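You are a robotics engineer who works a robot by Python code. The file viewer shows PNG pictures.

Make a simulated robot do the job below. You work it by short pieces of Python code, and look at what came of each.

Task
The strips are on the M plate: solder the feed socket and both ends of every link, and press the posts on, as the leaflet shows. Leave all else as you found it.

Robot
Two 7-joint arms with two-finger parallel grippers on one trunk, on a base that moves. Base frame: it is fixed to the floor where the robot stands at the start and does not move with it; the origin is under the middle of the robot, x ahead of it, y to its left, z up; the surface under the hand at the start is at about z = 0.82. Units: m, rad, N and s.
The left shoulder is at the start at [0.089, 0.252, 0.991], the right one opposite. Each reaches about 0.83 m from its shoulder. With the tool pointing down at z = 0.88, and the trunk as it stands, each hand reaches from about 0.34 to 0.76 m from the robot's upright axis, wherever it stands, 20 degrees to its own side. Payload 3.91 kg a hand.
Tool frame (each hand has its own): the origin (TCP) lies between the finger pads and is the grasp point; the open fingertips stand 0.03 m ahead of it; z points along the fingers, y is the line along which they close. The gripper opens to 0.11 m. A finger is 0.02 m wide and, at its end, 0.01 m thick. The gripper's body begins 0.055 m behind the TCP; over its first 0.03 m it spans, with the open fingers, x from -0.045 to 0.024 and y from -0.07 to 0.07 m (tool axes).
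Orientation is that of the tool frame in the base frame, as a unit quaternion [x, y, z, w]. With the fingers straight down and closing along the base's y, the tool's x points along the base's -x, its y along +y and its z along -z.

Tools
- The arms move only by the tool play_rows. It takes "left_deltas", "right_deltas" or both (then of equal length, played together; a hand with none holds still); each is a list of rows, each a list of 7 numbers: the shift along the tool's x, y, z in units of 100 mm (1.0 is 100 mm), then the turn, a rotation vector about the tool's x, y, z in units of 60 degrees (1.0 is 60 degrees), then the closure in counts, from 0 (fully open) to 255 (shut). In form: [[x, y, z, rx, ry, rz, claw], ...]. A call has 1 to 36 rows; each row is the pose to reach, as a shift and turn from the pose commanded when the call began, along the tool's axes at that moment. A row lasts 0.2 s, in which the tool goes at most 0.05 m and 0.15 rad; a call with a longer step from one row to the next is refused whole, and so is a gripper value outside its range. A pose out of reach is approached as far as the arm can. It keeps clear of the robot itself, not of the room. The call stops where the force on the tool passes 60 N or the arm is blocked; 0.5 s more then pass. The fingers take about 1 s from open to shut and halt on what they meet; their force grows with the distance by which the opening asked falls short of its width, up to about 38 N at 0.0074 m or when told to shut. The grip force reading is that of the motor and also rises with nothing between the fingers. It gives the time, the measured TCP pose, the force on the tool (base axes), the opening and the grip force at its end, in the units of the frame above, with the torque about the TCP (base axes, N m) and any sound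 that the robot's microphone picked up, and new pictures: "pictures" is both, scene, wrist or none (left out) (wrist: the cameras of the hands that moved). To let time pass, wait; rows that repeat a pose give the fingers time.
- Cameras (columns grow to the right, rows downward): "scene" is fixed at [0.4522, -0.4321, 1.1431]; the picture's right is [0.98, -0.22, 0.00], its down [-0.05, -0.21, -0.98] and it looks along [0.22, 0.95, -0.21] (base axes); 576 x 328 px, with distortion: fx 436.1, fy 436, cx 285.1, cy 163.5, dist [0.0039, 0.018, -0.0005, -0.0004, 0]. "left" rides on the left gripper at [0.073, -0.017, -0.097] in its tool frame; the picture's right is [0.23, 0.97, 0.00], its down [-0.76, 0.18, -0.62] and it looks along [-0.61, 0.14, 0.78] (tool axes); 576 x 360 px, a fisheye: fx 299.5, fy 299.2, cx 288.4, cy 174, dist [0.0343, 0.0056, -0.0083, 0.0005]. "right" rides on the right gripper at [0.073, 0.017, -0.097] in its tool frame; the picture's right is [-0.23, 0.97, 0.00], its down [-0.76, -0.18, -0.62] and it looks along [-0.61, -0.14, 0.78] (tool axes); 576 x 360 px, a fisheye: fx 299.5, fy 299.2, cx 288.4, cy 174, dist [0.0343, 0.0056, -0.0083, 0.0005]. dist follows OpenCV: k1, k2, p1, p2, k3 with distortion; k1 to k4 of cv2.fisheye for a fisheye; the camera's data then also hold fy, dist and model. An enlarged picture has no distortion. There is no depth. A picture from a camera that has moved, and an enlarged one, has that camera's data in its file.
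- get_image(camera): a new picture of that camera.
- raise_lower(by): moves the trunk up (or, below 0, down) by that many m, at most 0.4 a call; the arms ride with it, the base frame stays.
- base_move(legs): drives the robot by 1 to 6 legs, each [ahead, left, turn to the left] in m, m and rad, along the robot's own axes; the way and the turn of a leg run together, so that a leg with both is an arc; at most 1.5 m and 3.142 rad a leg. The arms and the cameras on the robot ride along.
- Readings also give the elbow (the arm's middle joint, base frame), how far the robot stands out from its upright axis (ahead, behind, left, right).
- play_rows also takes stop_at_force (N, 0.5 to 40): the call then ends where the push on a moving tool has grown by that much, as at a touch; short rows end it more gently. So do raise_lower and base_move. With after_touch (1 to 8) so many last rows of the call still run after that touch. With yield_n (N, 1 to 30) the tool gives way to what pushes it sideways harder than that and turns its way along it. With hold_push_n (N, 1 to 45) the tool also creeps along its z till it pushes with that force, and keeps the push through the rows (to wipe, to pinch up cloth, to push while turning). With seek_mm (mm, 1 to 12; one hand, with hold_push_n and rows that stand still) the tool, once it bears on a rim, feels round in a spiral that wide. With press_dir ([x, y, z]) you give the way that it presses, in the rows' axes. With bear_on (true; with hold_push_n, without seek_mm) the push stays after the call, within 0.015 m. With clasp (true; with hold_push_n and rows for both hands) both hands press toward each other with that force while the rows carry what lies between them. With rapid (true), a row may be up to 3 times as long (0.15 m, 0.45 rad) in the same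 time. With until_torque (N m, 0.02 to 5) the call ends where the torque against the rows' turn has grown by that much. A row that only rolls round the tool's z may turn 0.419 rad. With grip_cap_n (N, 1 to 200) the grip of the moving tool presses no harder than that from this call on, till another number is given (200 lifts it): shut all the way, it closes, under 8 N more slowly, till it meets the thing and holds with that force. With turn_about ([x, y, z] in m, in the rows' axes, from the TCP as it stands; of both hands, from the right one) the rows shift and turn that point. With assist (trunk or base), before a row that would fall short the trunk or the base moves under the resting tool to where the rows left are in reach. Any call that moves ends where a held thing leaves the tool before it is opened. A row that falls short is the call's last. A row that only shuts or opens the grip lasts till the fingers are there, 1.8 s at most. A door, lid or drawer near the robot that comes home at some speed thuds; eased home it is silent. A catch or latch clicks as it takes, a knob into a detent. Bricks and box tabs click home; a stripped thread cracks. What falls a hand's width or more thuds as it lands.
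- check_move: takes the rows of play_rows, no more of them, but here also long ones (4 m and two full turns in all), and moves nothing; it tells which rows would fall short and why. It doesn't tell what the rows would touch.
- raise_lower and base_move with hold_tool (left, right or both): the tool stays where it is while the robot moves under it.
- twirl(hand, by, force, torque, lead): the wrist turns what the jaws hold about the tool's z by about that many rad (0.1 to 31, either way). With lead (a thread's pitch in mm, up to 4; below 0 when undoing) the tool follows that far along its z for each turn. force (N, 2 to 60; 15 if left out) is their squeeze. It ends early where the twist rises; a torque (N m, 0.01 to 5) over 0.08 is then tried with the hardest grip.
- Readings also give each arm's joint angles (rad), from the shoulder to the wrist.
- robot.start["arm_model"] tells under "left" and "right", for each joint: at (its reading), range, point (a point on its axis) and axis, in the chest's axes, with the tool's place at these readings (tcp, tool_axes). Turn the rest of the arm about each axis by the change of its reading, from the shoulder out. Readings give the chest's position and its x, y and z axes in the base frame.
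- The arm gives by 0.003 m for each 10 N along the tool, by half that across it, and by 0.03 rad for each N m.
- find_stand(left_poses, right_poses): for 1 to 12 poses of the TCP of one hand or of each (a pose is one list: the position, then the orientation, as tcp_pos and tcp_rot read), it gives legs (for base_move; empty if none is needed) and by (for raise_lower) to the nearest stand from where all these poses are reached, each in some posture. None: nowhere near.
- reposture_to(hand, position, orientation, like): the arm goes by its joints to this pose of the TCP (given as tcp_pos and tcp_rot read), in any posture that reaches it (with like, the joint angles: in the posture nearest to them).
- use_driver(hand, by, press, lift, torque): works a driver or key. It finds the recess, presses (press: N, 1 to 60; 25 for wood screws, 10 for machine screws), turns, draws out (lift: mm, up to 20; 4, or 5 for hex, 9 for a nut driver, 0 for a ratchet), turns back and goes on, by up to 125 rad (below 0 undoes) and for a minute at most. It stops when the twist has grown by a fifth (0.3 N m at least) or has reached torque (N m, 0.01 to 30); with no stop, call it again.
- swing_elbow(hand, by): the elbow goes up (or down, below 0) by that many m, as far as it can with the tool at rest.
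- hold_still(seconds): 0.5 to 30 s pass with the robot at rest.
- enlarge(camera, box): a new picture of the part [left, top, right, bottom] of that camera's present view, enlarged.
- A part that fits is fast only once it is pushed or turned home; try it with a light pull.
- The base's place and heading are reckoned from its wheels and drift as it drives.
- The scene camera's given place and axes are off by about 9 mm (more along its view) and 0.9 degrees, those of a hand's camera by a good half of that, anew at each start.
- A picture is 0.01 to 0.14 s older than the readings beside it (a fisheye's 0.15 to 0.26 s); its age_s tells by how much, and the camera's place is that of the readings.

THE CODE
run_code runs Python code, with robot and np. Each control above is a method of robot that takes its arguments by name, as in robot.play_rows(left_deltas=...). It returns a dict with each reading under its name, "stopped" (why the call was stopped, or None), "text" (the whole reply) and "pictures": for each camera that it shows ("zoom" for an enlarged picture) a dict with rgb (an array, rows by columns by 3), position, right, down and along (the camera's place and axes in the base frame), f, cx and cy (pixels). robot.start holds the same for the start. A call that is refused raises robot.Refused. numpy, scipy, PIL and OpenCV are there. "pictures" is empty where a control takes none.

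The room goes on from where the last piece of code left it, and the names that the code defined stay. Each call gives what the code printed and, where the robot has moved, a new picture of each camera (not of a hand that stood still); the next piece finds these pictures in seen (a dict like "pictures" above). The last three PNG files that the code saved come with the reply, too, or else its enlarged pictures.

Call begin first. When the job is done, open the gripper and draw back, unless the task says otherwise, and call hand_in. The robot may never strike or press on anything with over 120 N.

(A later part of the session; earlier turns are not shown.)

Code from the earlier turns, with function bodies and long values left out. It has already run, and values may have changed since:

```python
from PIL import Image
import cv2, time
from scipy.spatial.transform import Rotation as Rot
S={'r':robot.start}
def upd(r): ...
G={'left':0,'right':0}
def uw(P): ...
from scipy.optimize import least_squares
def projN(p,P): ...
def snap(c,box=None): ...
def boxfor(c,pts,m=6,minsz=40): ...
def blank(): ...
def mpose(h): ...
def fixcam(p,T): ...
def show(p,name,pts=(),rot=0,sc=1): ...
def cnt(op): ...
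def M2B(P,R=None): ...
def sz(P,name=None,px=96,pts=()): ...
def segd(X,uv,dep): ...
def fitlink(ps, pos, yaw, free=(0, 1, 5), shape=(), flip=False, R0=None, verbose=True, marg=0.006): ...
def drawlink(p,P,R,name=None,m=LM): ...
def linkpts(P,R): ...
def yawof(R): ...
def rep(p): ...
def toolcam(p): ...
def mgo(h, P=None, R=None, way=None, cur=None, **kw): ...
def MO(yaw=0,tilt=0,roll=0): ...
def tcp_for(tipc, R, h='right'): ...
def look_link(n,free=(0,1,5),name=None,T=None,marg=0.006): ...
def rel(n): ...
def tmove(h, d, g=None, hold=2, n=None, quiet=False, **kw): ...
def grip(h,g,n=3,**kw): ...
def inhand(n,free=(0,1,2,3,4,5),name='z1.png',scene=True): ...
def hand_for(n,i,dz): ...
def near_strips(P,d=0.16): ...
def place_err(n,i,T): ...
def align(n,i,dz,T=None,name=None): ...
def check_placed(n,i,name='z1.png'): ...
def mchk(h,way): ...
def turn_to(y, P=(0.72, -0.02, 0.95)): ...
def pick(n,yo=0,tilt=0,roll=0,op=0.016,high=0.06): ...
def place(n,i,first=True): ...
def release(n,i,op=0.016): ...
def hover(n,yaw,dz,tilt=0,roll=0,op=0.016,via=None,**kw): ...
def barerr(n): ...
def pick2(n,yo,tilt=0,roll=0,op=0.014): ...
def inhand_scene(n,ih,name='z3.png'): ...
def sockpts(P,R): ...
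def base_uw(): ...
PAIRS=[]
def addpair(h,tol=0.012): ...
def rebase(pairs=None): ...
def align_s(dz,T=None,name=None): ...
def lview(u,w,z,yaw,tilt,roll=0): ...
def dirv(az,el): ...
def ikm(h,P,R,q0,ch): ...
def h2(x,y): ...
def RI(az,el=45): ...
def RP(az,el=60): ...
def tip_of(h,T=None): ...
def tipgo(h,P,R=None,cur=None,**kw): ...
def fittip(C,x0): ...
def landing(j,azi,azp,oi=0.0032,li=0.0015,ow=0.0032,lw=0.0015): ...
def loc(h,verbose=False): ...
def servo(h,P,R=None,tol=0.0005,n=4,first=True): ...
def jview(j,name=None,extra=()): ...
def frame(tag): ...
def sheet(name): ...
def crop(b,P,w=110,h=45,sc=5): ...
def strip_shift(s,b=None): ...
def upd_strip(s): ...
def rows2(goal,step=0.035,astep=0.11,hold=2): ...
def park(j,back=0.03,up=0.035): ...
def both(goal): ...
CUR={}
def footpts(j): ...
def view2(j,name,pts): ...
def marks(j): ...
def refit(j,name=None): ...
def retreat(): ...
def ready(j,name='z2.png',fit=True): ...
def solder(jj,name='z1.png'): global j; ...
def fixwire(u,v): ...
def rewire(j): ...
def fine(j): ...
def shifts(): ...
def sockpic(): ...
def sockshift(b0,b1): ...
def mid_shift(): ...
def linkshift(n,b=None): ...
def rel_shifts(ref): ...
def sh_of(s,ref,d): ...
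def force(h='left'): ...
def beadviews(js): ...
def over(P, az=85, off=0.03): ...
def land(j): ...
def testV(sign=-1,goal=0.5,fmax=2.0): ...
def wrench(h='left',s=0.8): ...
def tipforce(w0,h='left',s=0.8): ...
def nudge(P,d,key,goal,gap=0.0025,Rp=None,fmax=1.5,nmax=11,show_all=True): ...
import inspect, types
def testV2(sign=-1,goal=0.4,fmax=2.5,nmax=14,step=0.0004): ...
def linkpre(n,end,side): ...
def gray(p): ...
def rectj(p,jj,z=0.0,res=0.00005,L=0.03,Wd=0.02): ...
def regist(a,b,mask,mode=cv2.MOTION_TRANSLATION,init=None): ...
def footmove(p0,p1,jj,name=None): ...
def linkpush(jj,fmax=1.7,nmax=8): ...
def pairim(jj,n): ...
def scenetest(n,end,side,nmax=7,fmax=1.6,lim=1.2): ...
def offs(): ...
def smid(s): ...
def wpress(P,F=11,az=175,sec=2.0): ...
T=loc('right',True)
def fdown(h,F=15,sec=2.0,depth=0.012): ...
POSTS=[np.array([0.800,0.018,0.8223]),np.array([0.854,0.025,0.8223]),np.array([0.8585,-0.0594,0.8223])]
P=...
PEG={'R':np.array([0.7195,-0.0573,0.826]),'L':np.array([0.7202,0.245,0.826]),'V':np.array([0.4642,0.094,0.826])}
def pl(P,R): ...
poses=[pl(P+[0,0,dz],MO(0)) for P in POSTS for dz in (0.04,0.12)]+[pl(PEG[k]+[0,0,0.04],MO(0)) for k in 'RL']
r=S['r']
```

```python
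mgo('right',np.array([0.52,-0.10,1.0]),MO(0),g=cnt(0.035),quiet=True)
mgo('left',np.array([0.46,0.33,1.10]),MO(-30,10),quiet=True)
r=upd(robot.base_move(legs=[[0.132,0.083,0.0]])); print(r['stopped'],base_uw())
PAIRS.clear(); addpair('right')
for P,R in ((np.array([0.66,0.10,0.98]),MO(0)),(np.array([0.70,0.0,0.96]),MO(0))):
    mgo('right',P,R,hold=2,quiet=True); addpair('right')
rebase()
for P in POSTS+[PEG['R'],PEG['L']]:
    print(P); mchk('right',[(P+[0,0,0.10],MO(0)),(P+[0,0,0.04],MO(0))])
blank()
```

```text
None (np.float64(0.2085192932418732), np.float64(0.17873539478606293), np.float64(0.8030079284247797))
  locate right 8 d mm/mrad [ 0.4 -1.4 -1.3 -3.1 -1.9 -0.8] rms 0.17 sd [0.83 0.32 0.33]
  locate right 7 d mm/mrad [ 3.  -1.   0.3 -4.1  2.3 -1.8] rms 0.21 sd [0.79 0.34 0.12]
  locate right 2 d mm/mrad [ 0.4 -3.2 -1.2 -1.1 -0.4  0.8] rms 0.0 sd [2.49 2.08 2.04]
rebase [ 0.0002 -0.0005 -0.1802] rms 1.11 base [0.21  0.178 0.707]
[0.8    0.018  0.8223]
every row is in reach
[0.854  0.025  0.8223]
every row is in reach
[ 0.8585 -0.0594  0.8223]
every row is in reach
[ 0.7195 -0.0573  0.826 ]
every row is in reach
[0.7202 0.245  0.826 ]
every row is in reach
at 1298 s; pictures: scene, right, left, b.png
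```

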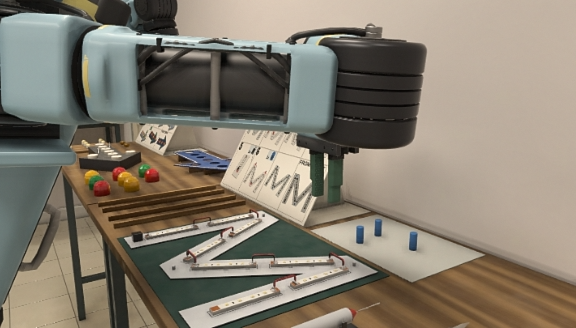

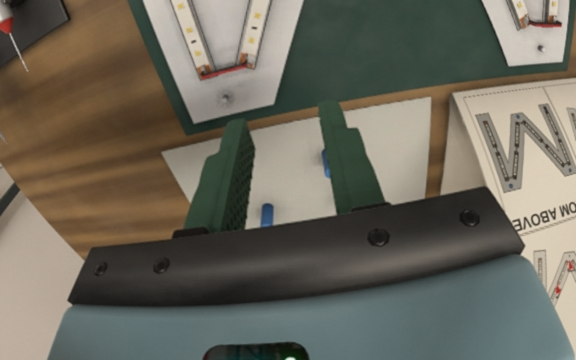

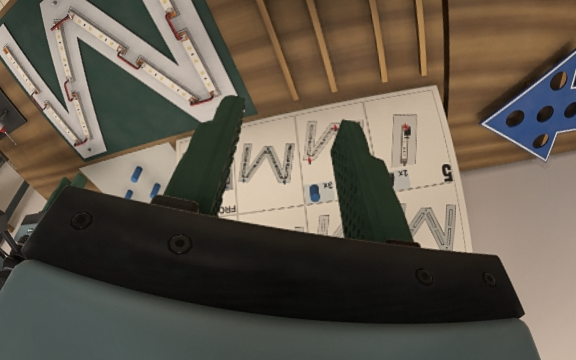

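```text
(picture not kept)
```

```python
p=snap('left',[235,105,355,215]); show(p,'a.png',rot=180,sc=2)
b=sz(np.array([0.838,-0.005,0.838]),'c.png',px=96)
ims=[]
for k in 'RLV':
    q=sz(PEG[k]+[0,0,0.003]); uv=projN(q,PEG[k]+[0,0,0.003]).astype(int); a=np.asarray(q['rgb']).astype(np.uint8)
    im=np.ascontiguousarray(cv2.resize(a[uv[1]-32:uv[1]+32,uv[0]-32:uv[0]+32],(384,384),interpolation=cv2.INTER_CUBIC))
    for P in (PEG[k],PEG[k]+[0,0,0.006]): cv2.drawMarker(im,tuple(np.round((projN(q,P)-uv+32+0.5)*6-0.5).astype(int).tolist()),(0,255,255),cv2.MARKER_CROSS,9,1)
    ims.append(im)
Image.fromarray(np.hstack(ims)).save('d.png')
```

```text
at 1298 s; pictures: a.png, c.png, d.png
```

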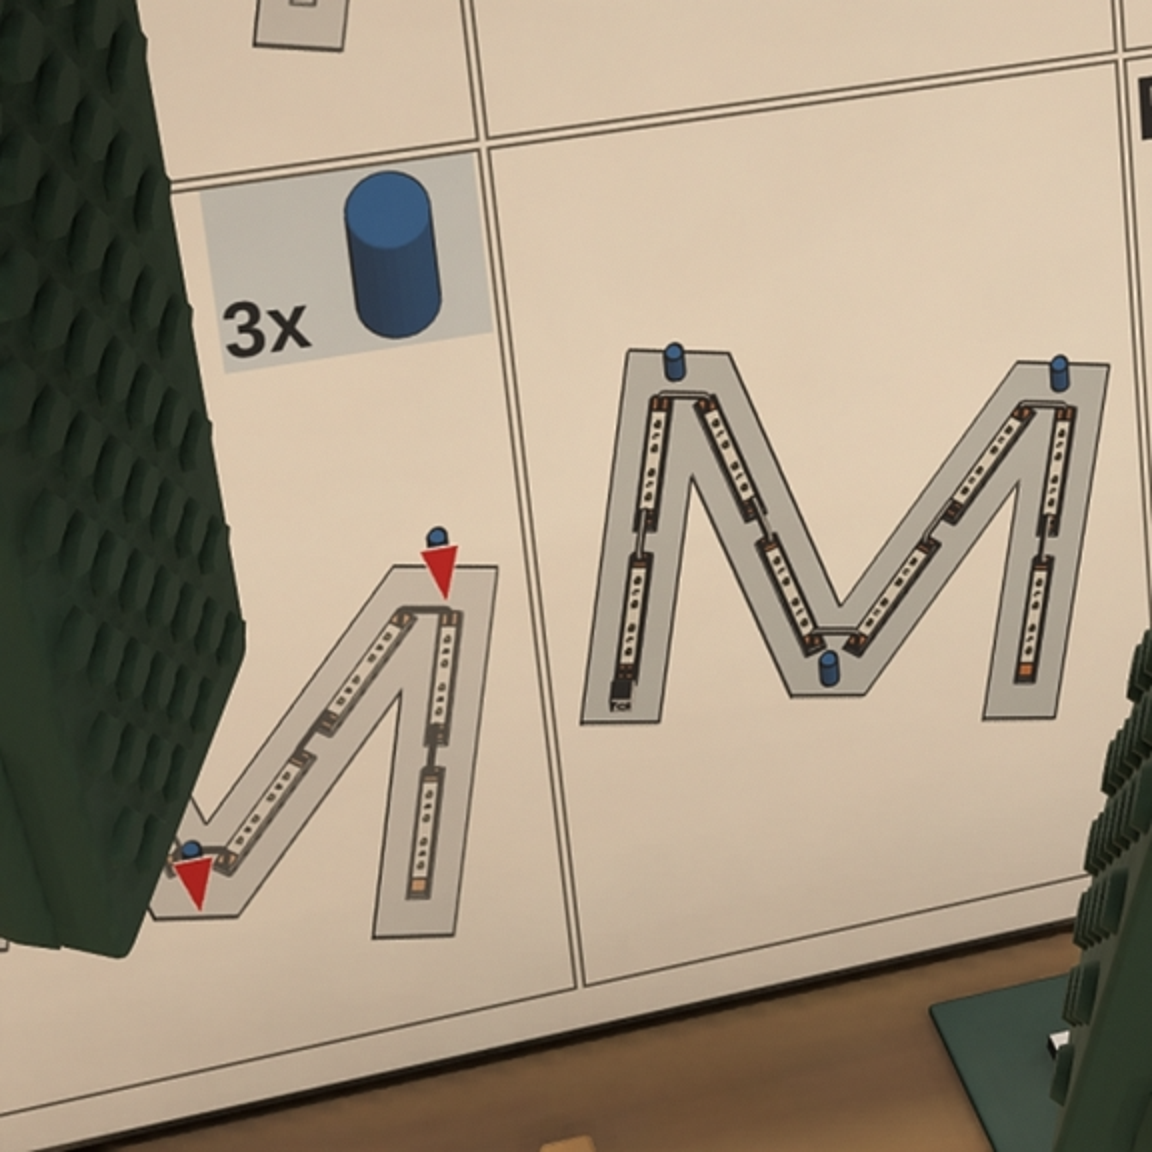

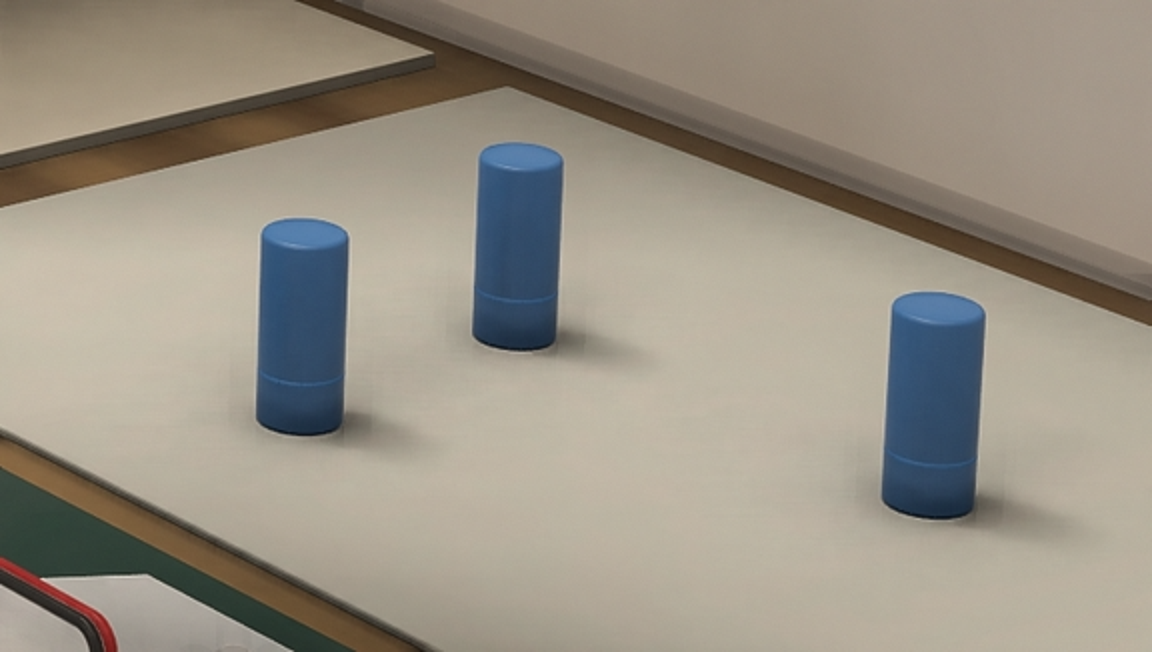

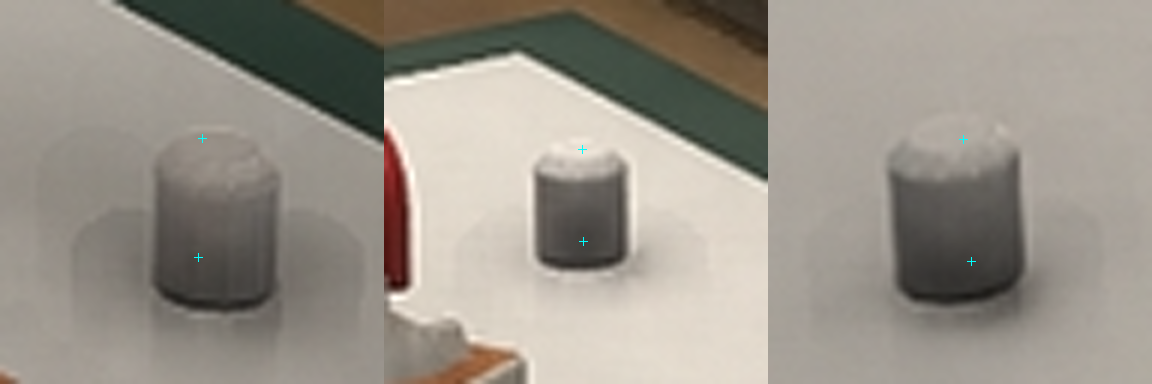

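```python
from scipy.spatial import ConvexHull
def bluepts(p,P,ax=np.array([0,0,1.]),r=0.0065,h=0.032,marg=0.004):
    a=np.asarray(p['rgb']).astype(np.float32); s=cv2.GaussianBlur((a[...,2]-a[...,0])/(a.sum(2)+30),(0,0),1.0)
    hull=cylhull(p,P-ax*marg,ax,r+marg,h+2*marg); roi=np.zeros(s.shape,np.uint8); cv2.fillConvexPoly(roi,np.round(hull).astype(np.int32),1)
    bg=cv2.GaussianBlur((a[...,2]-a[...,1])/(a.sum(2)+30),(0,0),1.0)
    m=((s>0.09)&(bg>0.02)&(roi>0)).astype(np.uint8); m=cv2.morphologyEx(m,cv2.MORPH_OPEN,np.ones((3,3),np.uint8))
    n,lab,st,c=cv2.connectedComponentsWithStats(m); m=(lab==1+np.argmax(st[1:,4])).astype(np.uint8)
    c=max(cv2.findContours(m,cv2.RETR_EXTERNAL,cv2.CHAIN_APPROX_NONE)[0],key=len)[:,0,:].astype(float)
    H,Wd=s.shape; c=c[(c[:,0]>2)&(c[:,1]>2)&(c[:,0]<Wd-3)&(c[:,1]<H-3)]
    return c
def cylhull(p,P,ax,r,h):
    e1=np.cross(ax,[0.3,1,0.1]); e1/=np.linalg.norm(e1); e2=np.cross(ax,e1); th=np.linspace(0,2*np.pi,48,endpoint=False)
    ring=r*(np.outer(np.cos(th),e1)+np.outer(np.sin(th),e2)); uv=projN(p,np.r_[P+ring,P+ax*h+ring]); return uv[ConvexHull(uv).vertices]
def hulld(hull,c):
    e=np.roll(hull,-1,0)-hull; nrm=np.c_[e[:,1],-e[:,0]]/np.linalg.norm(e,axis=1)[:,None]
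    return (np.einsum('ijk,jk->ij',c[:,None,:]-hull[None],nrm)).max(1)+0.5
def fitcyl(ps,P,ax=np.array([0,0,1.]),r=0.0065,h=0.032,free=(0,1),marg=0.004,name=None):
    cs=[bluepts(p,P,ax,r,h,marg) for p in ps]; free=list(free)
    def un(x):
        d=np.zeros(7); d[free]=x; a=Rot.from_rotvec([d[5]*0.03,d[6]*0.03,0]).apply(ax); return P+d[:3]/1000,a,r+d[3]/1000,h+d[4]/1000
    def f(x): return np.concatenate([hulld(cylhull(p,*un(x)),c) for p,c in zip(ps,cs)])
    x=np.zeros(len(free))+1e-3
    for ls,fs in (('soft_l1',3),('cauchy',1.5),('cauchy',0.8)): s=least_squares(f,x,loss=ls,f_scale=fs,diff_step=None,jac='3-point'); x=s.x
    out=un(x); print('   cyl',np.round(out[0],4),'ax',np.round(out[1],3),'r %.2f h %.1f'%(out[2]*1000,out[3]*1000),'med %.2f inl %.2f'%(np.median(abs(s.fun)),np.mean(abs(s.fun)<1.5)))
    if name:
        ims=[]
        for p in ps:
            im=np.ascontiguousarray(np.asarray(p['rgb']).astype(np.uint8)).copy(); cv2.polylines(im,[np.round(cylhull(p,*out)*16).astype(np.int32)],True,(255,255,0),1,cv2.LINE_AA,4); ims.append(im)
        Image.fromarray(np.vstack(ims)).save(name)
    return out
b=sz(np.array([0.838,-0.005,0.838]),px=96)
for i,P in enumerate(POSTS): POSTS[i]=fitcyl([b],P,free=(0,1,3,4))[0]
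r=mgo('right',way=[(POSTS[0]+[0,0,0.13],MO(0)),(POSTS[0]+[0,0,0.042+0.04],MO(0))],g=cnt(0.032),hold=2)
p=snap('right',boxfor('right',[POSTS[0],POSTS[0]+[0,0,0.032]],25)); fitcyl([p],POSTS[0],free=(0,1,3,4),name='a.png')
```

```text
cyl [0.8009 0.018  0.8223] ax [0. 0. 1.] r 6.61 h 31.5 med 0.27 inl 1.00
   cyl [0.8557 0.0256 0.8223] ax [0. 0. 1.] r 6.58 h 31.5 med 0.25 inl 1.00
   cyl [ 0.8591 -0.0603  0.8223] ax [0. 0. 1.] r 6.61 h 31.5 med 0.24 inl 1.00
right t 1299.7 uwz [0.7991 0.0164 0.9044] ytr [ 0.3  0.3 -0.3] F [-0.8  0.7  0.6] open 0.0321 grip 0.0 stop None
   cyl [0.8014 0.0173 0.8223] ax [0. 0. 1.] r 6.45 h 32.1 med 1.52 inl 0.49
at 1300 s; pictures: scene, right, a.png
```

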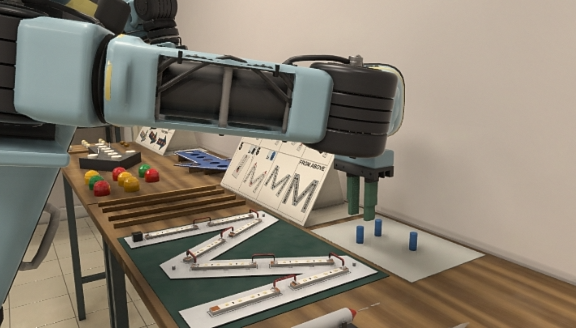

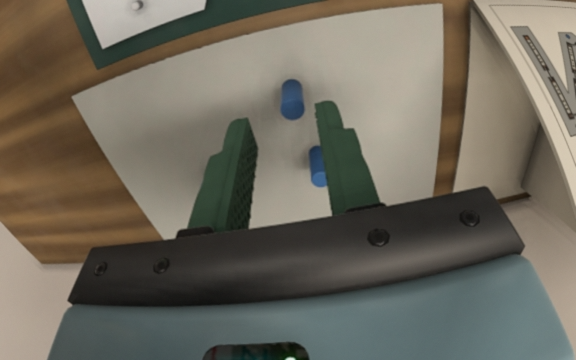

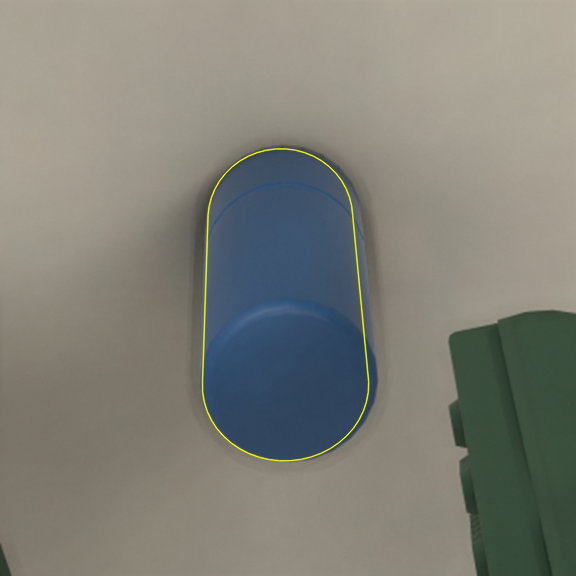

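```python
src=inspect.getsource(bluepts).replace('(s>0.09)&(bg>0.02)','(s>0.015)&(bg>-0.002)'); exec(src)
b=sz(np.array([0.838,-0.005,0.838]),px=96); fitcyl([b],POSTS[2],free=(0,1,3,4))
P,ax,rr,hh=fitcyl([p],POSTS[0],free=(0,1,3,4),name='c.png')
def lookpost(P,name=None,free=(0,1)):
    p=snap('right',boxfor('right',[P,P+[0,0,0.032]],30)); P=fitcyl([p],P,r=PRAD,h=PH,free=free,name=name)[0]
    t,R=mpose('right'); e=R.T@(P-t); print('   in tool frame',np.round(e*1000,2)); return P,e
PRAD,PH=rr,hh
P,e=lookpost(P)
mgo('right',P+[0,-0.0004,0.066],MO(0),hold=2,quiet=True); P,e=lookpost(P,'a.png')
```

```text
cyl [ 0.8587 -0.0606  0.8223] ax [0. 0. 1.] r 6.97 h 31.8 med 0.26 inl 1.00
   cyl [0.8017 0.0175 0.8223] ax [0. 0. 1.] r 6.97 h 30.8 med 0.28 inl 1.00
   cyl [0.8017 0.0174 0.8223] ax [0. 0. 1.] r 6.97 h 30.8 med 0.27 inl 1.00
   in tool frame [-1.95  4.4  82.09]
   cyl [0.8021 0.0193 0.8223] ax [0. 0. 1.] r 6.97 h 30.8 med 0.66 inl 0.89
   in tool frame [ 0.68  0.65 65.51]
at 1300 s; pictures: scene, right, c.png, a.png
```

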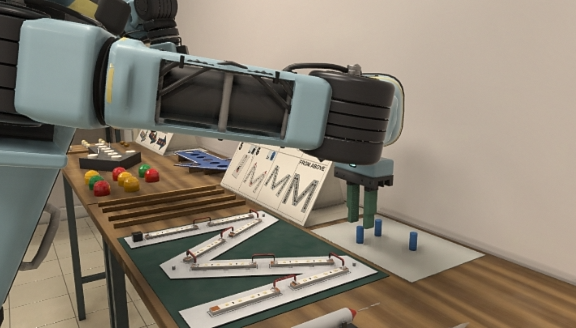

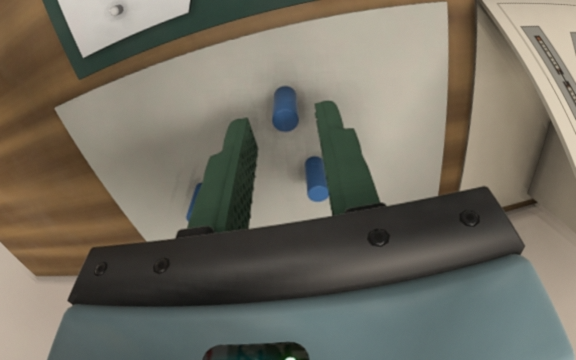

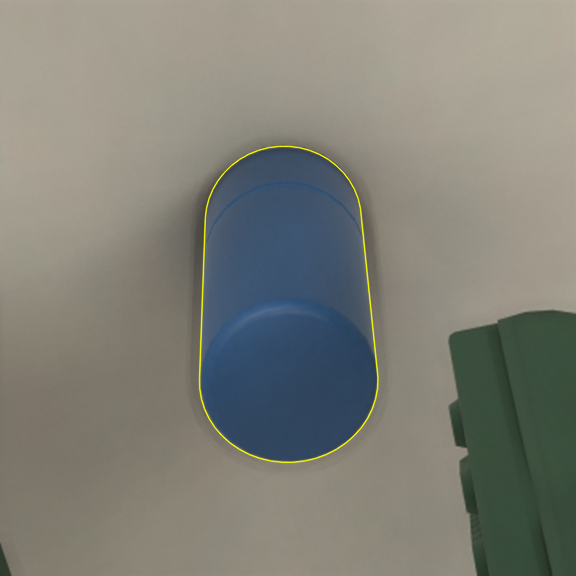

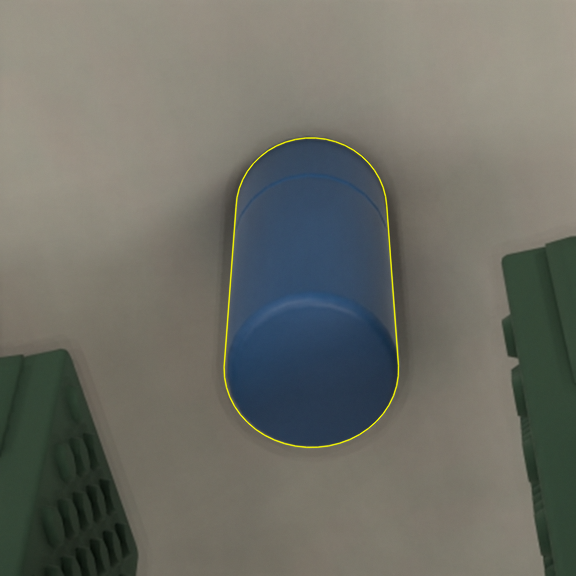

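```python
def grabpost(P,e,name='a.png'):
    t,R=mpose('right'); tmove('right',R@np.array([e[0],e[1]-0.0004,e[2]-0.040]),n=6,stop_at_force=4,quiet=True)
    for k in range(4):
        P,e=lookpost(P)
        if abs(e[0])<0.0012 and abs(e[1]-0.0004)<0.0006 and abs(e[2]-0.040)<0.0015: break
        t,R=mpose('right'); tmove('right',R@np.array([e[0],e[1]-0.0004,e[2]-0.040])*0.8,quiet=True)
    grip('right',cnt(0.021),3); grip('right',255,6,grip_cap_n=12); grip('right',255,5,grip_cap_n=38)
    tmove('right',[0,0,0.05],n=5)
    return inpost(e,name)
def inpost(e,name=None):
    t,R=mpose('right'); P=t+R@e; p=snap('right',boxfor('right',[P,P+[0,0,0.032]],30)); b=sz(P+[0,0,0.016])
    q=toolcam(p); o=fitcyl([q],e,ax=np.array([0,0,-1.]),r=PRAD,h=PH,free=(0,1,6),name=name); CUR['b']=b; show(b,'c.png',[t+R@o[0]],sc=2)
    return o[0],o[1]
e1,ax1=grabpost(P,e)
```

```text
cyl [0.8031 0.0185 0.8223] ax [0. 0. 1.] r 6.97 h 30.8 med 0.72 inl 0.84
   in tool frame [-1.41 -2.08 40.29]
   cyl [0.8019 0.0175 0.8223] ax [0. 0. 1.] r 6.97 h 30.8 med 0.57 inl 0.76
   in tool frame [-0.66 -0.18 40.8 ]
right t 1304.6 uwz [0.8012 0.0206 0.8631] ytr [-0.  -0.3  0.1] F [-1.1 -0.2  0. ] open 0.0231 grip 0.1 stop None
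right t 1306.8 uwz [0.8012 0.0207 0.8631] ytr [-0.  -0.2  0.2] F [ 0.3  0.4 -0.2] open 0.0134 grip 10.7 stop None
right t 1307.9 uwz [0.8012 0.0207 0.8631] ytr [-0.  -0.2  0.2] F [-0.4 -0.7 -1.3] open 0.0122 grip 34.4 stop None
right t 1309.4 uwz [0.8015 0.0196 0.9134] ytr [-0.  -0.3  0.1] F [-0.3  0.4  1.2] open 0.0122 grip 33.9 stop None
   cyl [-0.0004  0.0003  0.0408] ax [-0.008  0.    -1.   ] r 6.97 h 30.8 med 2.52 inl 0.43
at 1309 s; pictures: scene, right, a.png, c.png
```

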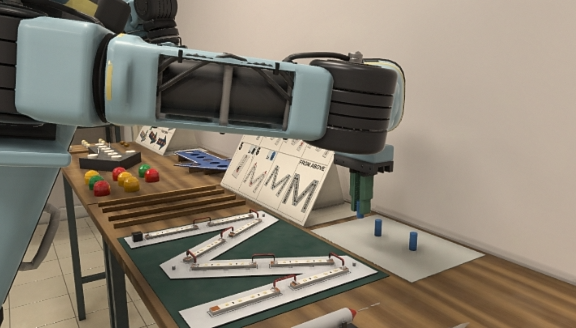

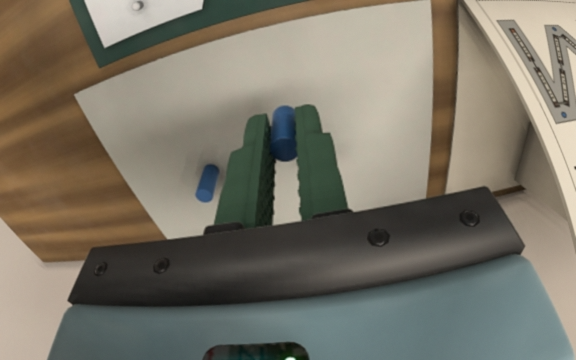

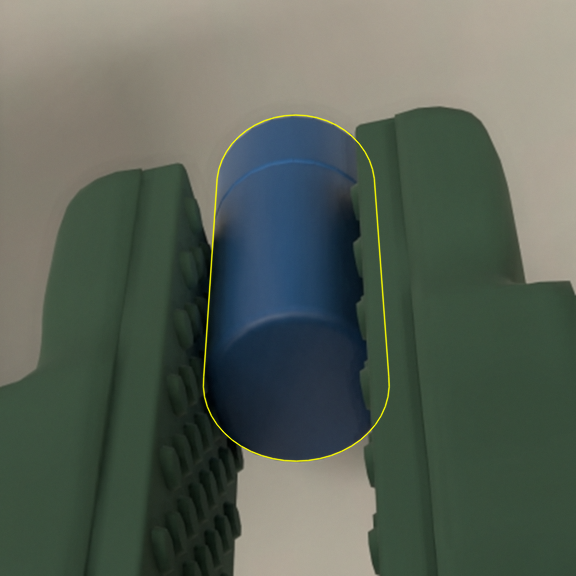

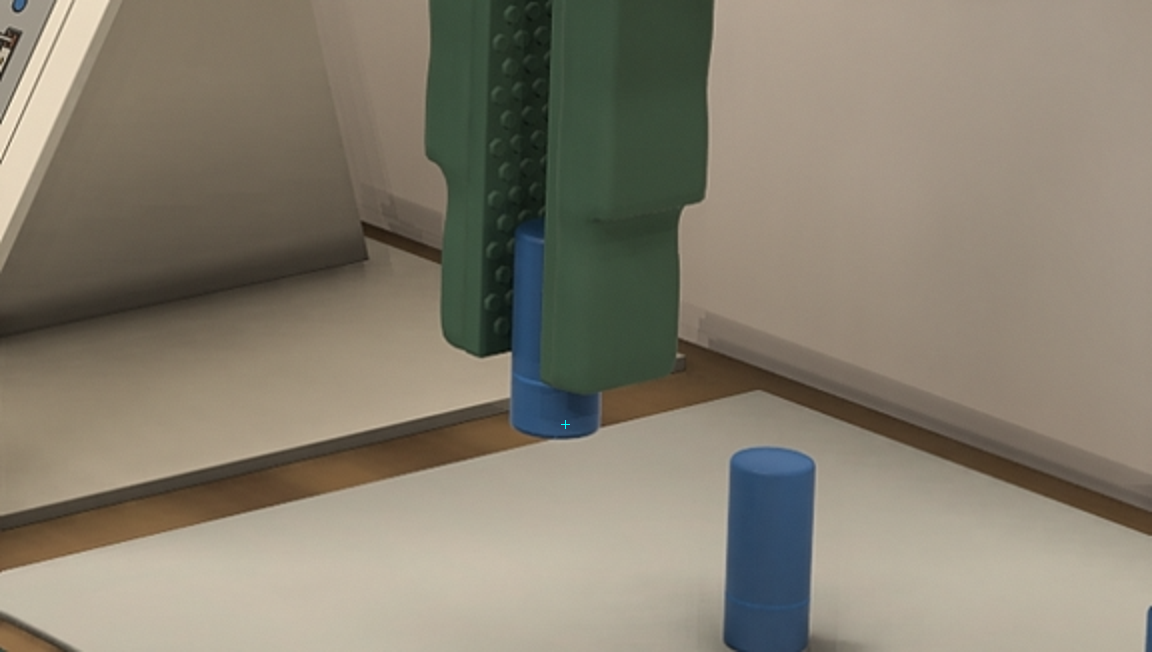

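```python
from scipy.ndimage import map_coordinates
def fitpeg(p,P,rng=0.0024,r=0.0027,name=None):
    g=cv2.GaussianBlur(np.log(gray(p)+10),(0,0),1.0); v=np.array(p['position'])-P; a0=np.arctan2(v[1],v[0]); px=np.linalg.norm(v)/p['f']; dr=max(1.3*px,0.00022)
    def ptsf(r):
        th=a0+np.linspace(-np.pi/2,np.pi/2,17); base=np.c_[r*np.cos(th),r*np.sin(th),0*th]
        return np.r_[base,[[r*np.cos(a0+s*np.pi/2),r*np.sin(a0+s*np.pi/2),z] for s in (-1,1) for z in np.linspace(0.0005,0.0042,8)]]
    pi,po=ptsf(r-dr),ptsf(r+dr)
    def sc(c):
        a=projN(p,c[:,None,:]+pi); b=projN(p,c[:,None,:]+po)
        return (map_coordinates(g,[b[...,1],b[...,0]],order=1)-map_coordinates(g,[a[...,1],a[...,0]],order=1)).mean(1)
    c=P.copy()
    for rr,st in ((rng,0.00015),(0.0002,0.00003)):
        d=np.arange(-rr,rr+1e-9,st); C=c+np.array([[x,y,0] for x in d for y in d]); s=sc(C); c=C[np.argmax(s)]
    return c,s.max()
def pegtile(p,P,post=None,half=None):
    px=np.linalg.norm(np.array(p['position'])-P)/p['f']; hw=int(0.016/px); uv=projN(p,P+[0,0,0.008]).astype(int); k=480/(2*hw)
    a=np.pad(np.asarray(p['rgb']).astype(np.uint8),((400,400),(400,400),(0,0))); im=np.ascontiguousarray(cv2.resize(a[uv[1]+400-hw:uv[1]+400+hw,uv[0]+400-hw:uv[0]+400+hw],(480,480),interpolation=cv2.INTER_CUBIC))
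    for (Q,ax,r,h),col in [((P,np.array([0,0,1.]),0.0027,0.005),(255,0,0))]+([((post[0],post[1],PRAD,PH),(255,255,0))] if post is not None else []):
        cv2.polylines(im,[np.round(((cylhull(p,Q,ax,r,h)-uv+hw+0.5)*k-0.5)*16).astype(np.int32)],True,col,1,cv2.LINE_AA,4)
    return im
def postgo(P,R=None,cur=None,**kw):
    R=MO(0) if R is None else R
    return mgo('right',np.array(P)-R@EP,R,cur=cur,**kw)
EP=e1.copy()
def measure(k,name='a.png'):
    T=loc('right',True); post=(T[0]+T[1]@EP,T[1]@np.array([0,0,-1.]))
    p=fixcam(snap('right',boxfor('right',[PEG[k],post[0]],30)),T); b=sz(PEG[k]+[0,0,0.008])
    c1,s1=fitpeg(p,PEG[k]); c2,s2=fitpeg(b,PEG[k]); print('   peg wrist',np.round(c1,5),round(s1,2),'scene',np.round(c2,5),round(s2,2),'post',np.round(post[0],5))
    Image.fromarray(np.hstack([pegtile(p,c1,post),pegtile(b,c2,post)])).save(name); CUR.update(p=p,b=b); return T,c1,c2
postgo(PEG['R']+[0,0,0.05],quiet=True); postgo(PEG['R']+[0,0,0.02],hold=2,quiet=True)
T,c1,c2=measure('R')
```

```text
locate right 1 d mm/mrad [-1.   1.4 -0.3  0.4  0.2 -0.4] rms 0.02 sd [0.18 0.26 1.  ]
   peg wrist [ 0.7187 -0.059   0.826 ] 0.11 scene [ 0.7182 -0.0599  0.826 ] 0.36 post [ 0.7202 -0.0571  0.848 ]
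at 1311 s; pictures: scene, right, a.png
```

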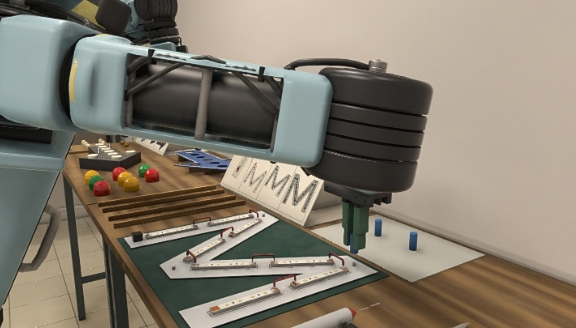

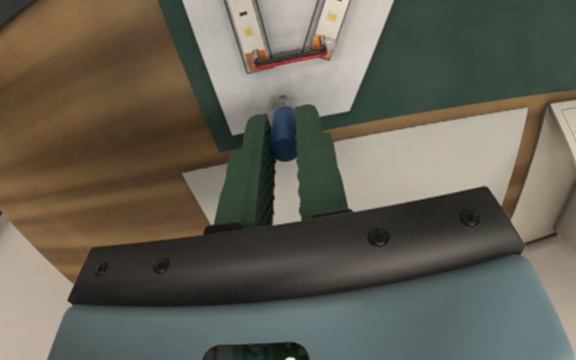

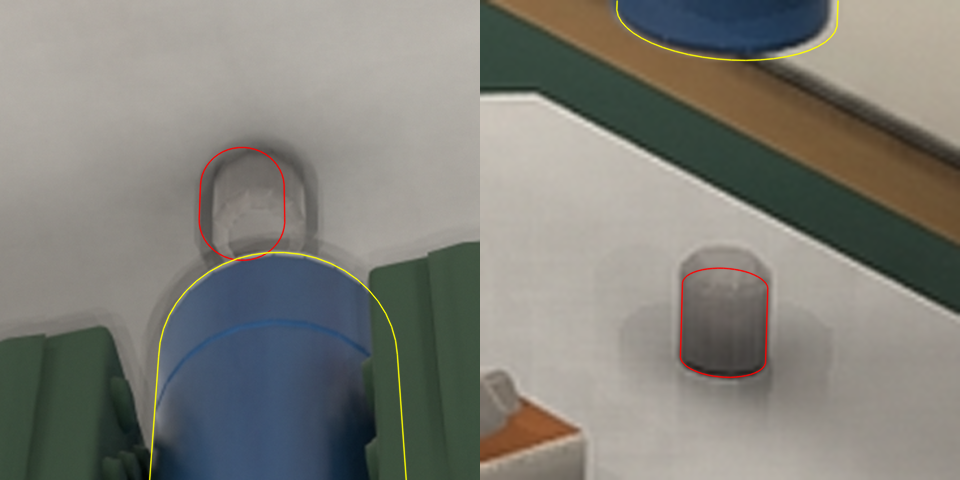

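```python
src=inspect.getsource(fitpeg).replace('r=0.0027,name=None','r=0.003,pol=1').replace('.mean(1)','.mean(1)*pol'); exec(src)
src=inspect.getsource(pegtile).replace('0.0027,0.005','0.003,0.006'); exec(src)
for k in PEG: PEG[k][2]=0.825
PEG['R'][:2]=[0.7199,-0.0579]
def measure(k,name='a.png',pol=-1):
    T=loc('right',True); post=(T[0]+T[1]@EP,T[1]@np.array([0,0,-1.]))
    p=fixcam(snap('right',boxfor('right',[PEG[k],post[0]],30)),T); b=sz(PEG[k]+[0,0,0.008])
    c1,s1=fitpeg(p,PEG[k],rng=0.0015,pol=pol); c2,s2=fitpeg(b,PEG[k],rng=0.0015)
    hz=np.array([b['right'][0],b['right'][1],0]); hz/=np.linalg.norm(hz)
    try: ps=fitcyl([b],post[0],post[1],r=PRAD,h=PH,free=(0,1))[0]
    except Exception as e: ps=post[0]*np.nan
    print('   post-peg: wrist',np.round((post[0]-c1)*1000,2),round(s1,2),'| scene across view %.2f (wrist would give %.2f)'%((ps-c2)@hz*1000,(post[0]-c1)@hz*1000),'| peg',np.round(c1,5),np.round(c2,5))
    Image.fromarray(np.hstack([pegtile(p,c1,post),pegtile(b,c2,post)])).save(name); CUR.update(p=p,b=b,hz=hz); return T,post[0]-c1,(ps-c2)@hz
T,d,sh=measure('R')
```

```text
locate right 1 d mm/mrad [-1.   1.4 -0.3  0.4  0.2 -0.4] rms 0.02 sd [0.18 0.26 1.  ]
   cyl [ 0.7203 -0.056   0.848 ] ax [ 0.005 -0.007  1.   ] r 6.97 h 30.8 med 1.04 inl 0.59
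   post-peg: wrist [-0.01  1.16 23.03] 0.26 | scene across view -0.76 (wrist would give -0.63) | peg [ 0.7202 -0.0583  0.825 ] [ 0.7198 -0.0582  0.825 ]
at 1311 s; pictures: a.png
```

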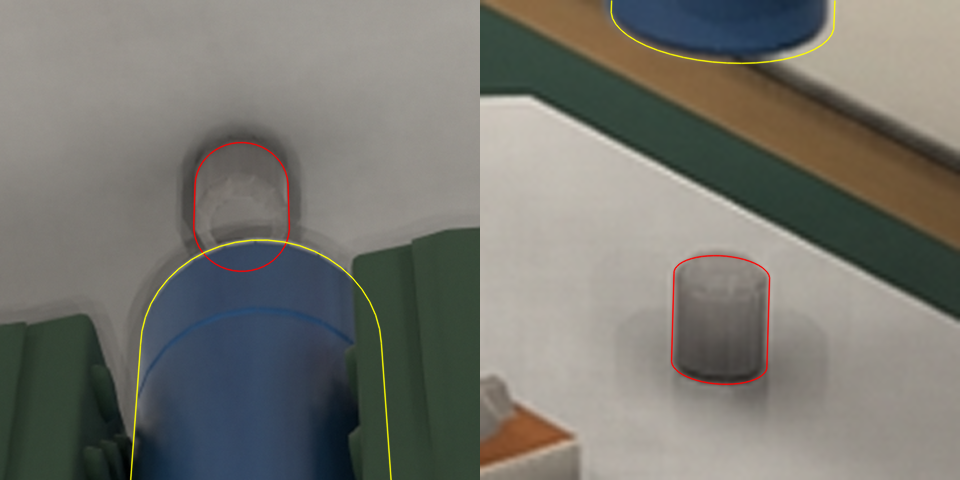

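```python
PEG['R'][:2]=[0.7201,-0.0583]
def near(k,hgt=0.0095,n=4,name='a.png'):
    for i in range(n+1):
        T=loc('right'); post=(T[0]+T[1]@EP,T[1]@np.array([0,0,-1.])); d=post[0]-PEG[k]-[0,0,hgt]
        b=sz(PEG[k]+[0,0,0.008]); hz=np.array([b['right'][0],b['right'][1],0]); hz/=np.linalg.norm(hz)
        ps=fitcyl([b],post[0],post[1],r=PRAD,h=PH,free=(0,1))[0]; c2=PEGS.get(k,PEG[k])
        print('   err by wrist',np.round(d*1000,2),'across view: scene %.2f wrist %.2f'%((ps-c2)@hz*1000,d@hz*1000))
        if i==n or (np.linalg.norm(d[:2])<0.00045 and abs(d[2])<0.001): break
        tmove('right',-d*(1 if i==0 else 0.8),quiet=True,n=4 if i==0 else 1)
    p=fixcam(snap('right',boxfor('right',[PEG[k],post[0]],30)),T)
    Image.fromarray(np.hstack([pegtile(p,PEG[k],post),pegtile(b,c2,post)])).save(name); return T
PEGS={'R':np.array([0.7198,-0.0582,0.825])}
T=near('R')
```

```text
cyl [ 0.7203 -0.056   0.848 ] ax [ 0.005 -0.007  1.   ] r 6.97 h 30.8 med 1.07 inl 0.58
   err by wrist [ 0.07  1.18 13.53] across view: scene -0.78 wrist -0.57
   cyl [ 0.72   -0.0578  0.8341] ax [ 0.005 -0.007  1.   ] r 6.97 h 30.8 med 1.01 inl 0.56
   err by wrist [-0.6  -0.38 -0.44] across view: scene -0.07 wrist -0.30
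   cyl [ 0.7205 -0.0587  0.8343] ax [ 0.005 -0.007  1.   ] r 6.97 h 30.8 med 1.12 inl 0.56
   err by wrist [ 0.23 -1.06 -0.23] across view: scene 0.90 wrist 0.76
   cyl [ 0.7212 -0.0561  0.8336] ax [ 0.005 -0.007  1.   ] r 6.97 h 30.8 med 0.96 inl 0.54
   err by wrist [ 0.04  0.41 -0.89] across view: scene 0.05 wrist -0.19
at 1314 s; pictures: scene, right, a.png
```

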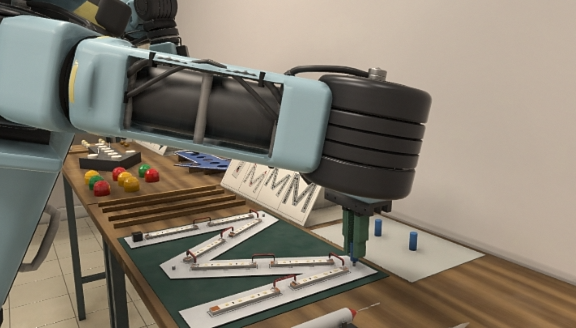

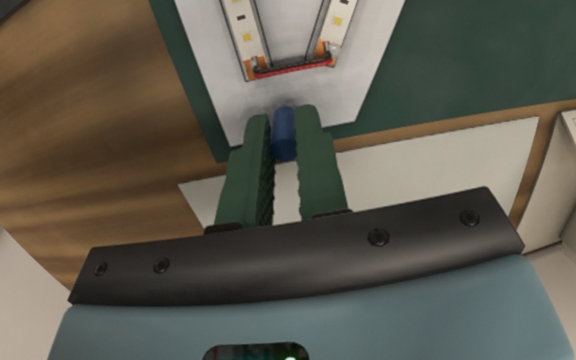

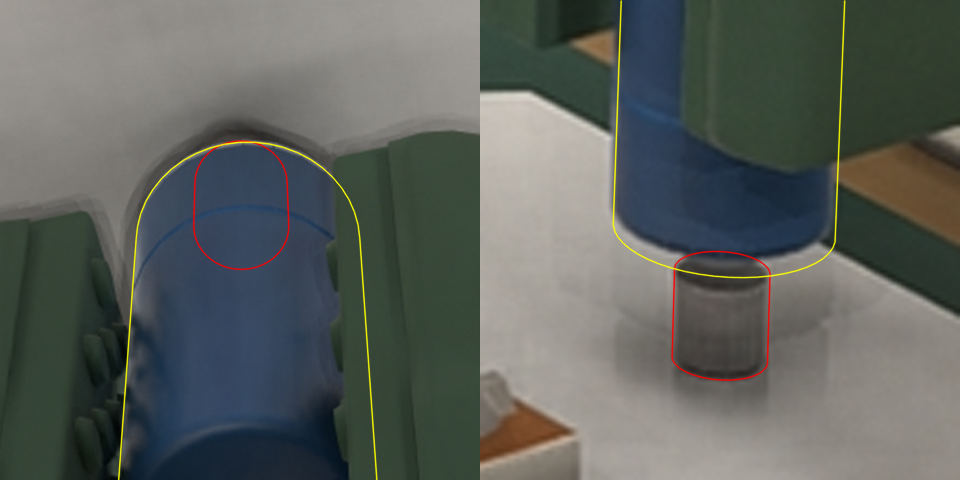

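```python
def postview(k,name='a.png'):
    T=loc('right'); post=(T[0]+T[1]@EP,T[1]@np.array([0,0,-1.])); b=sz(PEG[k]+[0,0,0.008]); p=fixcam(snap('right',boxfor('right',[PEG[k],post[0]],30)),T)
    print('   post-peg',np.round((post[0]-PEG[k])*1000,2)); Image.fromarray(np.hstack([pegtile(p,PEG[k],post),pegtile(b,PEGS.get(k,PEG[k]),post)])).save(name)
w0=wrench('right',1.0); z0=mpose('right')[0][2]
r=tmove('right',[0,0,-0.012],n=20,hold=0,stop_at_force=4); print([l for l in r['text'].split('\n') if 'sound' in l or 'click' in l])
w1=wrench('right',0.8); print(np.round(w1[0]-w0[0],1),'dz',round((mpose('right')[0][2]-z0)*1000,1)); postview('R')
```

```text
right t 1317.5 uwz [ 0.7217 -0.0567  0.8705] ytr [-0.  -0.4  0.4] F [-1.7  0.3  0.1] open 0.0122 grip 33.6 stop stopped in row 11 (right hand): the force on the tool changed by as much as was asked; the commanded pose now lies on the row's line, as far along as the tool got
   >> stopped in row 11 (right hand): the force on the tool changed by as much as was asked; the commanded pose now lies on the row's line, as far along as the tool got
[]
[-0.7 -0.8  1. ] dz -5.1
   post-peg [ 0.46 -0.15  4.87]
at 1318 s; pictures: scene, right, a.png
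```

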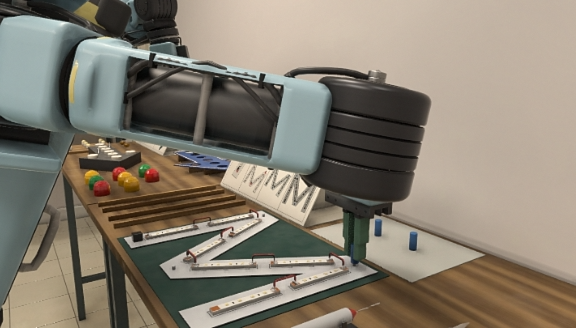

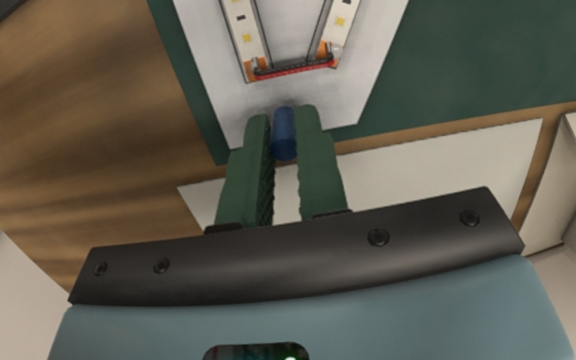

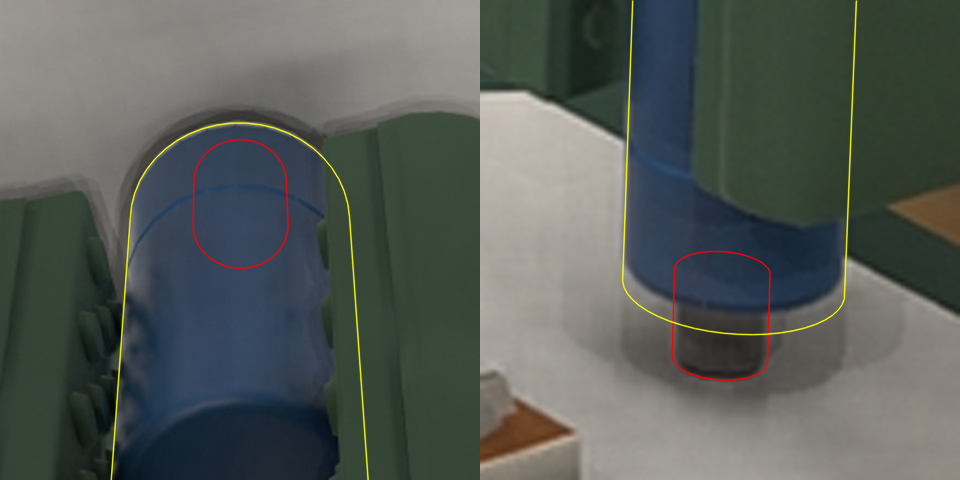

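```python
tmove('right',-CUR['hz']*0.0006+[-0.0002,0,0],quiet=True)
def seat(F=15,seek=2):
    z0=mpose('right')[0][2]
    r=upd(robot.play_rows(right_deltas=[[0,0,0,0,0,0,255]]*12,hold_push_n=F,seek_mm=seek,pictures='none') if seek else robot.play_rows(right_deltas=[[0,0,0,0,0,0,255]]*12,hold_push_n=F,pictures='none'))
    print('\n'.join(l for l in r['text'].split('\n') if not l.startswith(('left','right_j','right_el','right_tcp','chest','trunk','robot x','stands')))); print('dz',round((mpose('right')[0][2]-z0)*1000,1)); return r
r=seat(); postview('R')
```

```text
t: 1320.8
right_ft_force: [-1.9, -0.1, 1.2]
right_mean force: [-0.8, -1.17, 7.03]
right_ft_torque: [0.0, 0.1, 0.03]
right_opening: 0.0122
right_grasp_force: 33.7
right joints allow a turn about the tool's z of: [2.094, -3.84]
the right tool went since the first touch: [-0.0002, -0.0001, 0.0002]
heard: snap
stopped in row 7 (right hand): it sank and bears again, or is held from two sides; the commanded pose is now the measured one
dz -4.8
   post-peg [-0.22 -0.13 -0.64]
at 1321 s; pictures: scene, right, a.png
```

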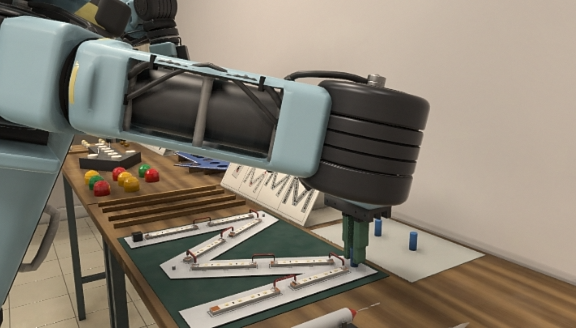

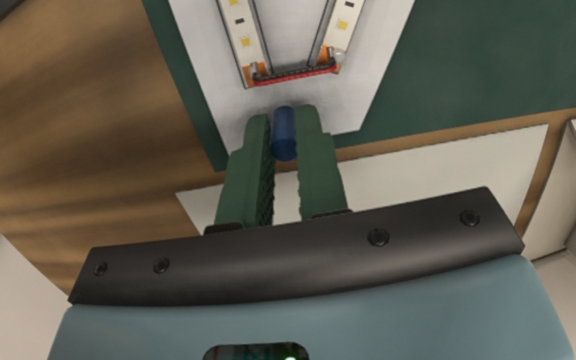

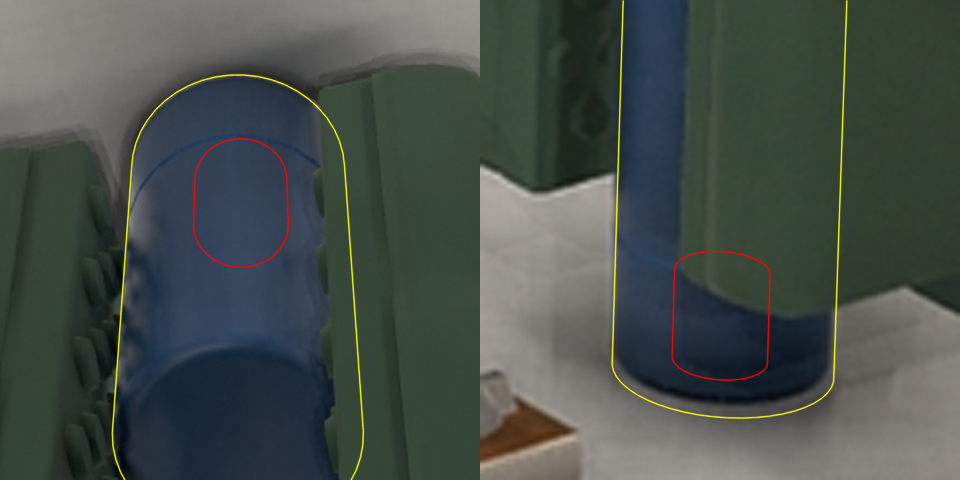

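```python
def heard(r): return [l for l in r['text'].split('\n') if l.startswith('heard')]
def pulltest(k,name='a.png'):
    b0=sz(PEG[k]+[0,0,0.008]); z0=mpose('right')[0][2]
    for i in range(4):
        r=tmove('right',[0,0,0.0006],n=2,hold=1,quiet=True); f=wrench('right',0.8)[0]; dz=(mpose('right')[0][2]-z0)*1000; print('   pull dz %.1f'%dz,np.round(f,1),heard(r))
        if dz>1.0 or f[2]<-2.5: break
    b1=sz(PEG[k]+[0,0,0.008]); a,b=[np.asarray(x['rgb']).astype(int) for x in (b0,b1)]
    Image.fromarray(np.hstack([b,np.clip(128+2*(b-a),0,255)]).astype(np.uint8)).save(name)
    r=upd(robot.play_rows(right_deltas=[[0,0,0,0,0,0,255]]*10,hold_push_n=12,pictures='none')); print('   press',r['right_ft_force'],heard(r),'dz %.1f'%((mpose('right')[0][2]-z0)*1000),r['stopped'])
pulltest('R')
```

```text
pull dz 0.0 [-2.1  0.9 -0.1] []
   pull dz 0.4 [-0.4  1.1 -1.6] []
   pull dz 0.3 [ 0.1  0.4 -1.7] []
   pull dz 2.8 [ 0.3 -0.1 -2.7] []
   press [-1.1, -2.8, 12.8] [] dz 0.2 None
at 1329 s; pictures: scene, a.png
```

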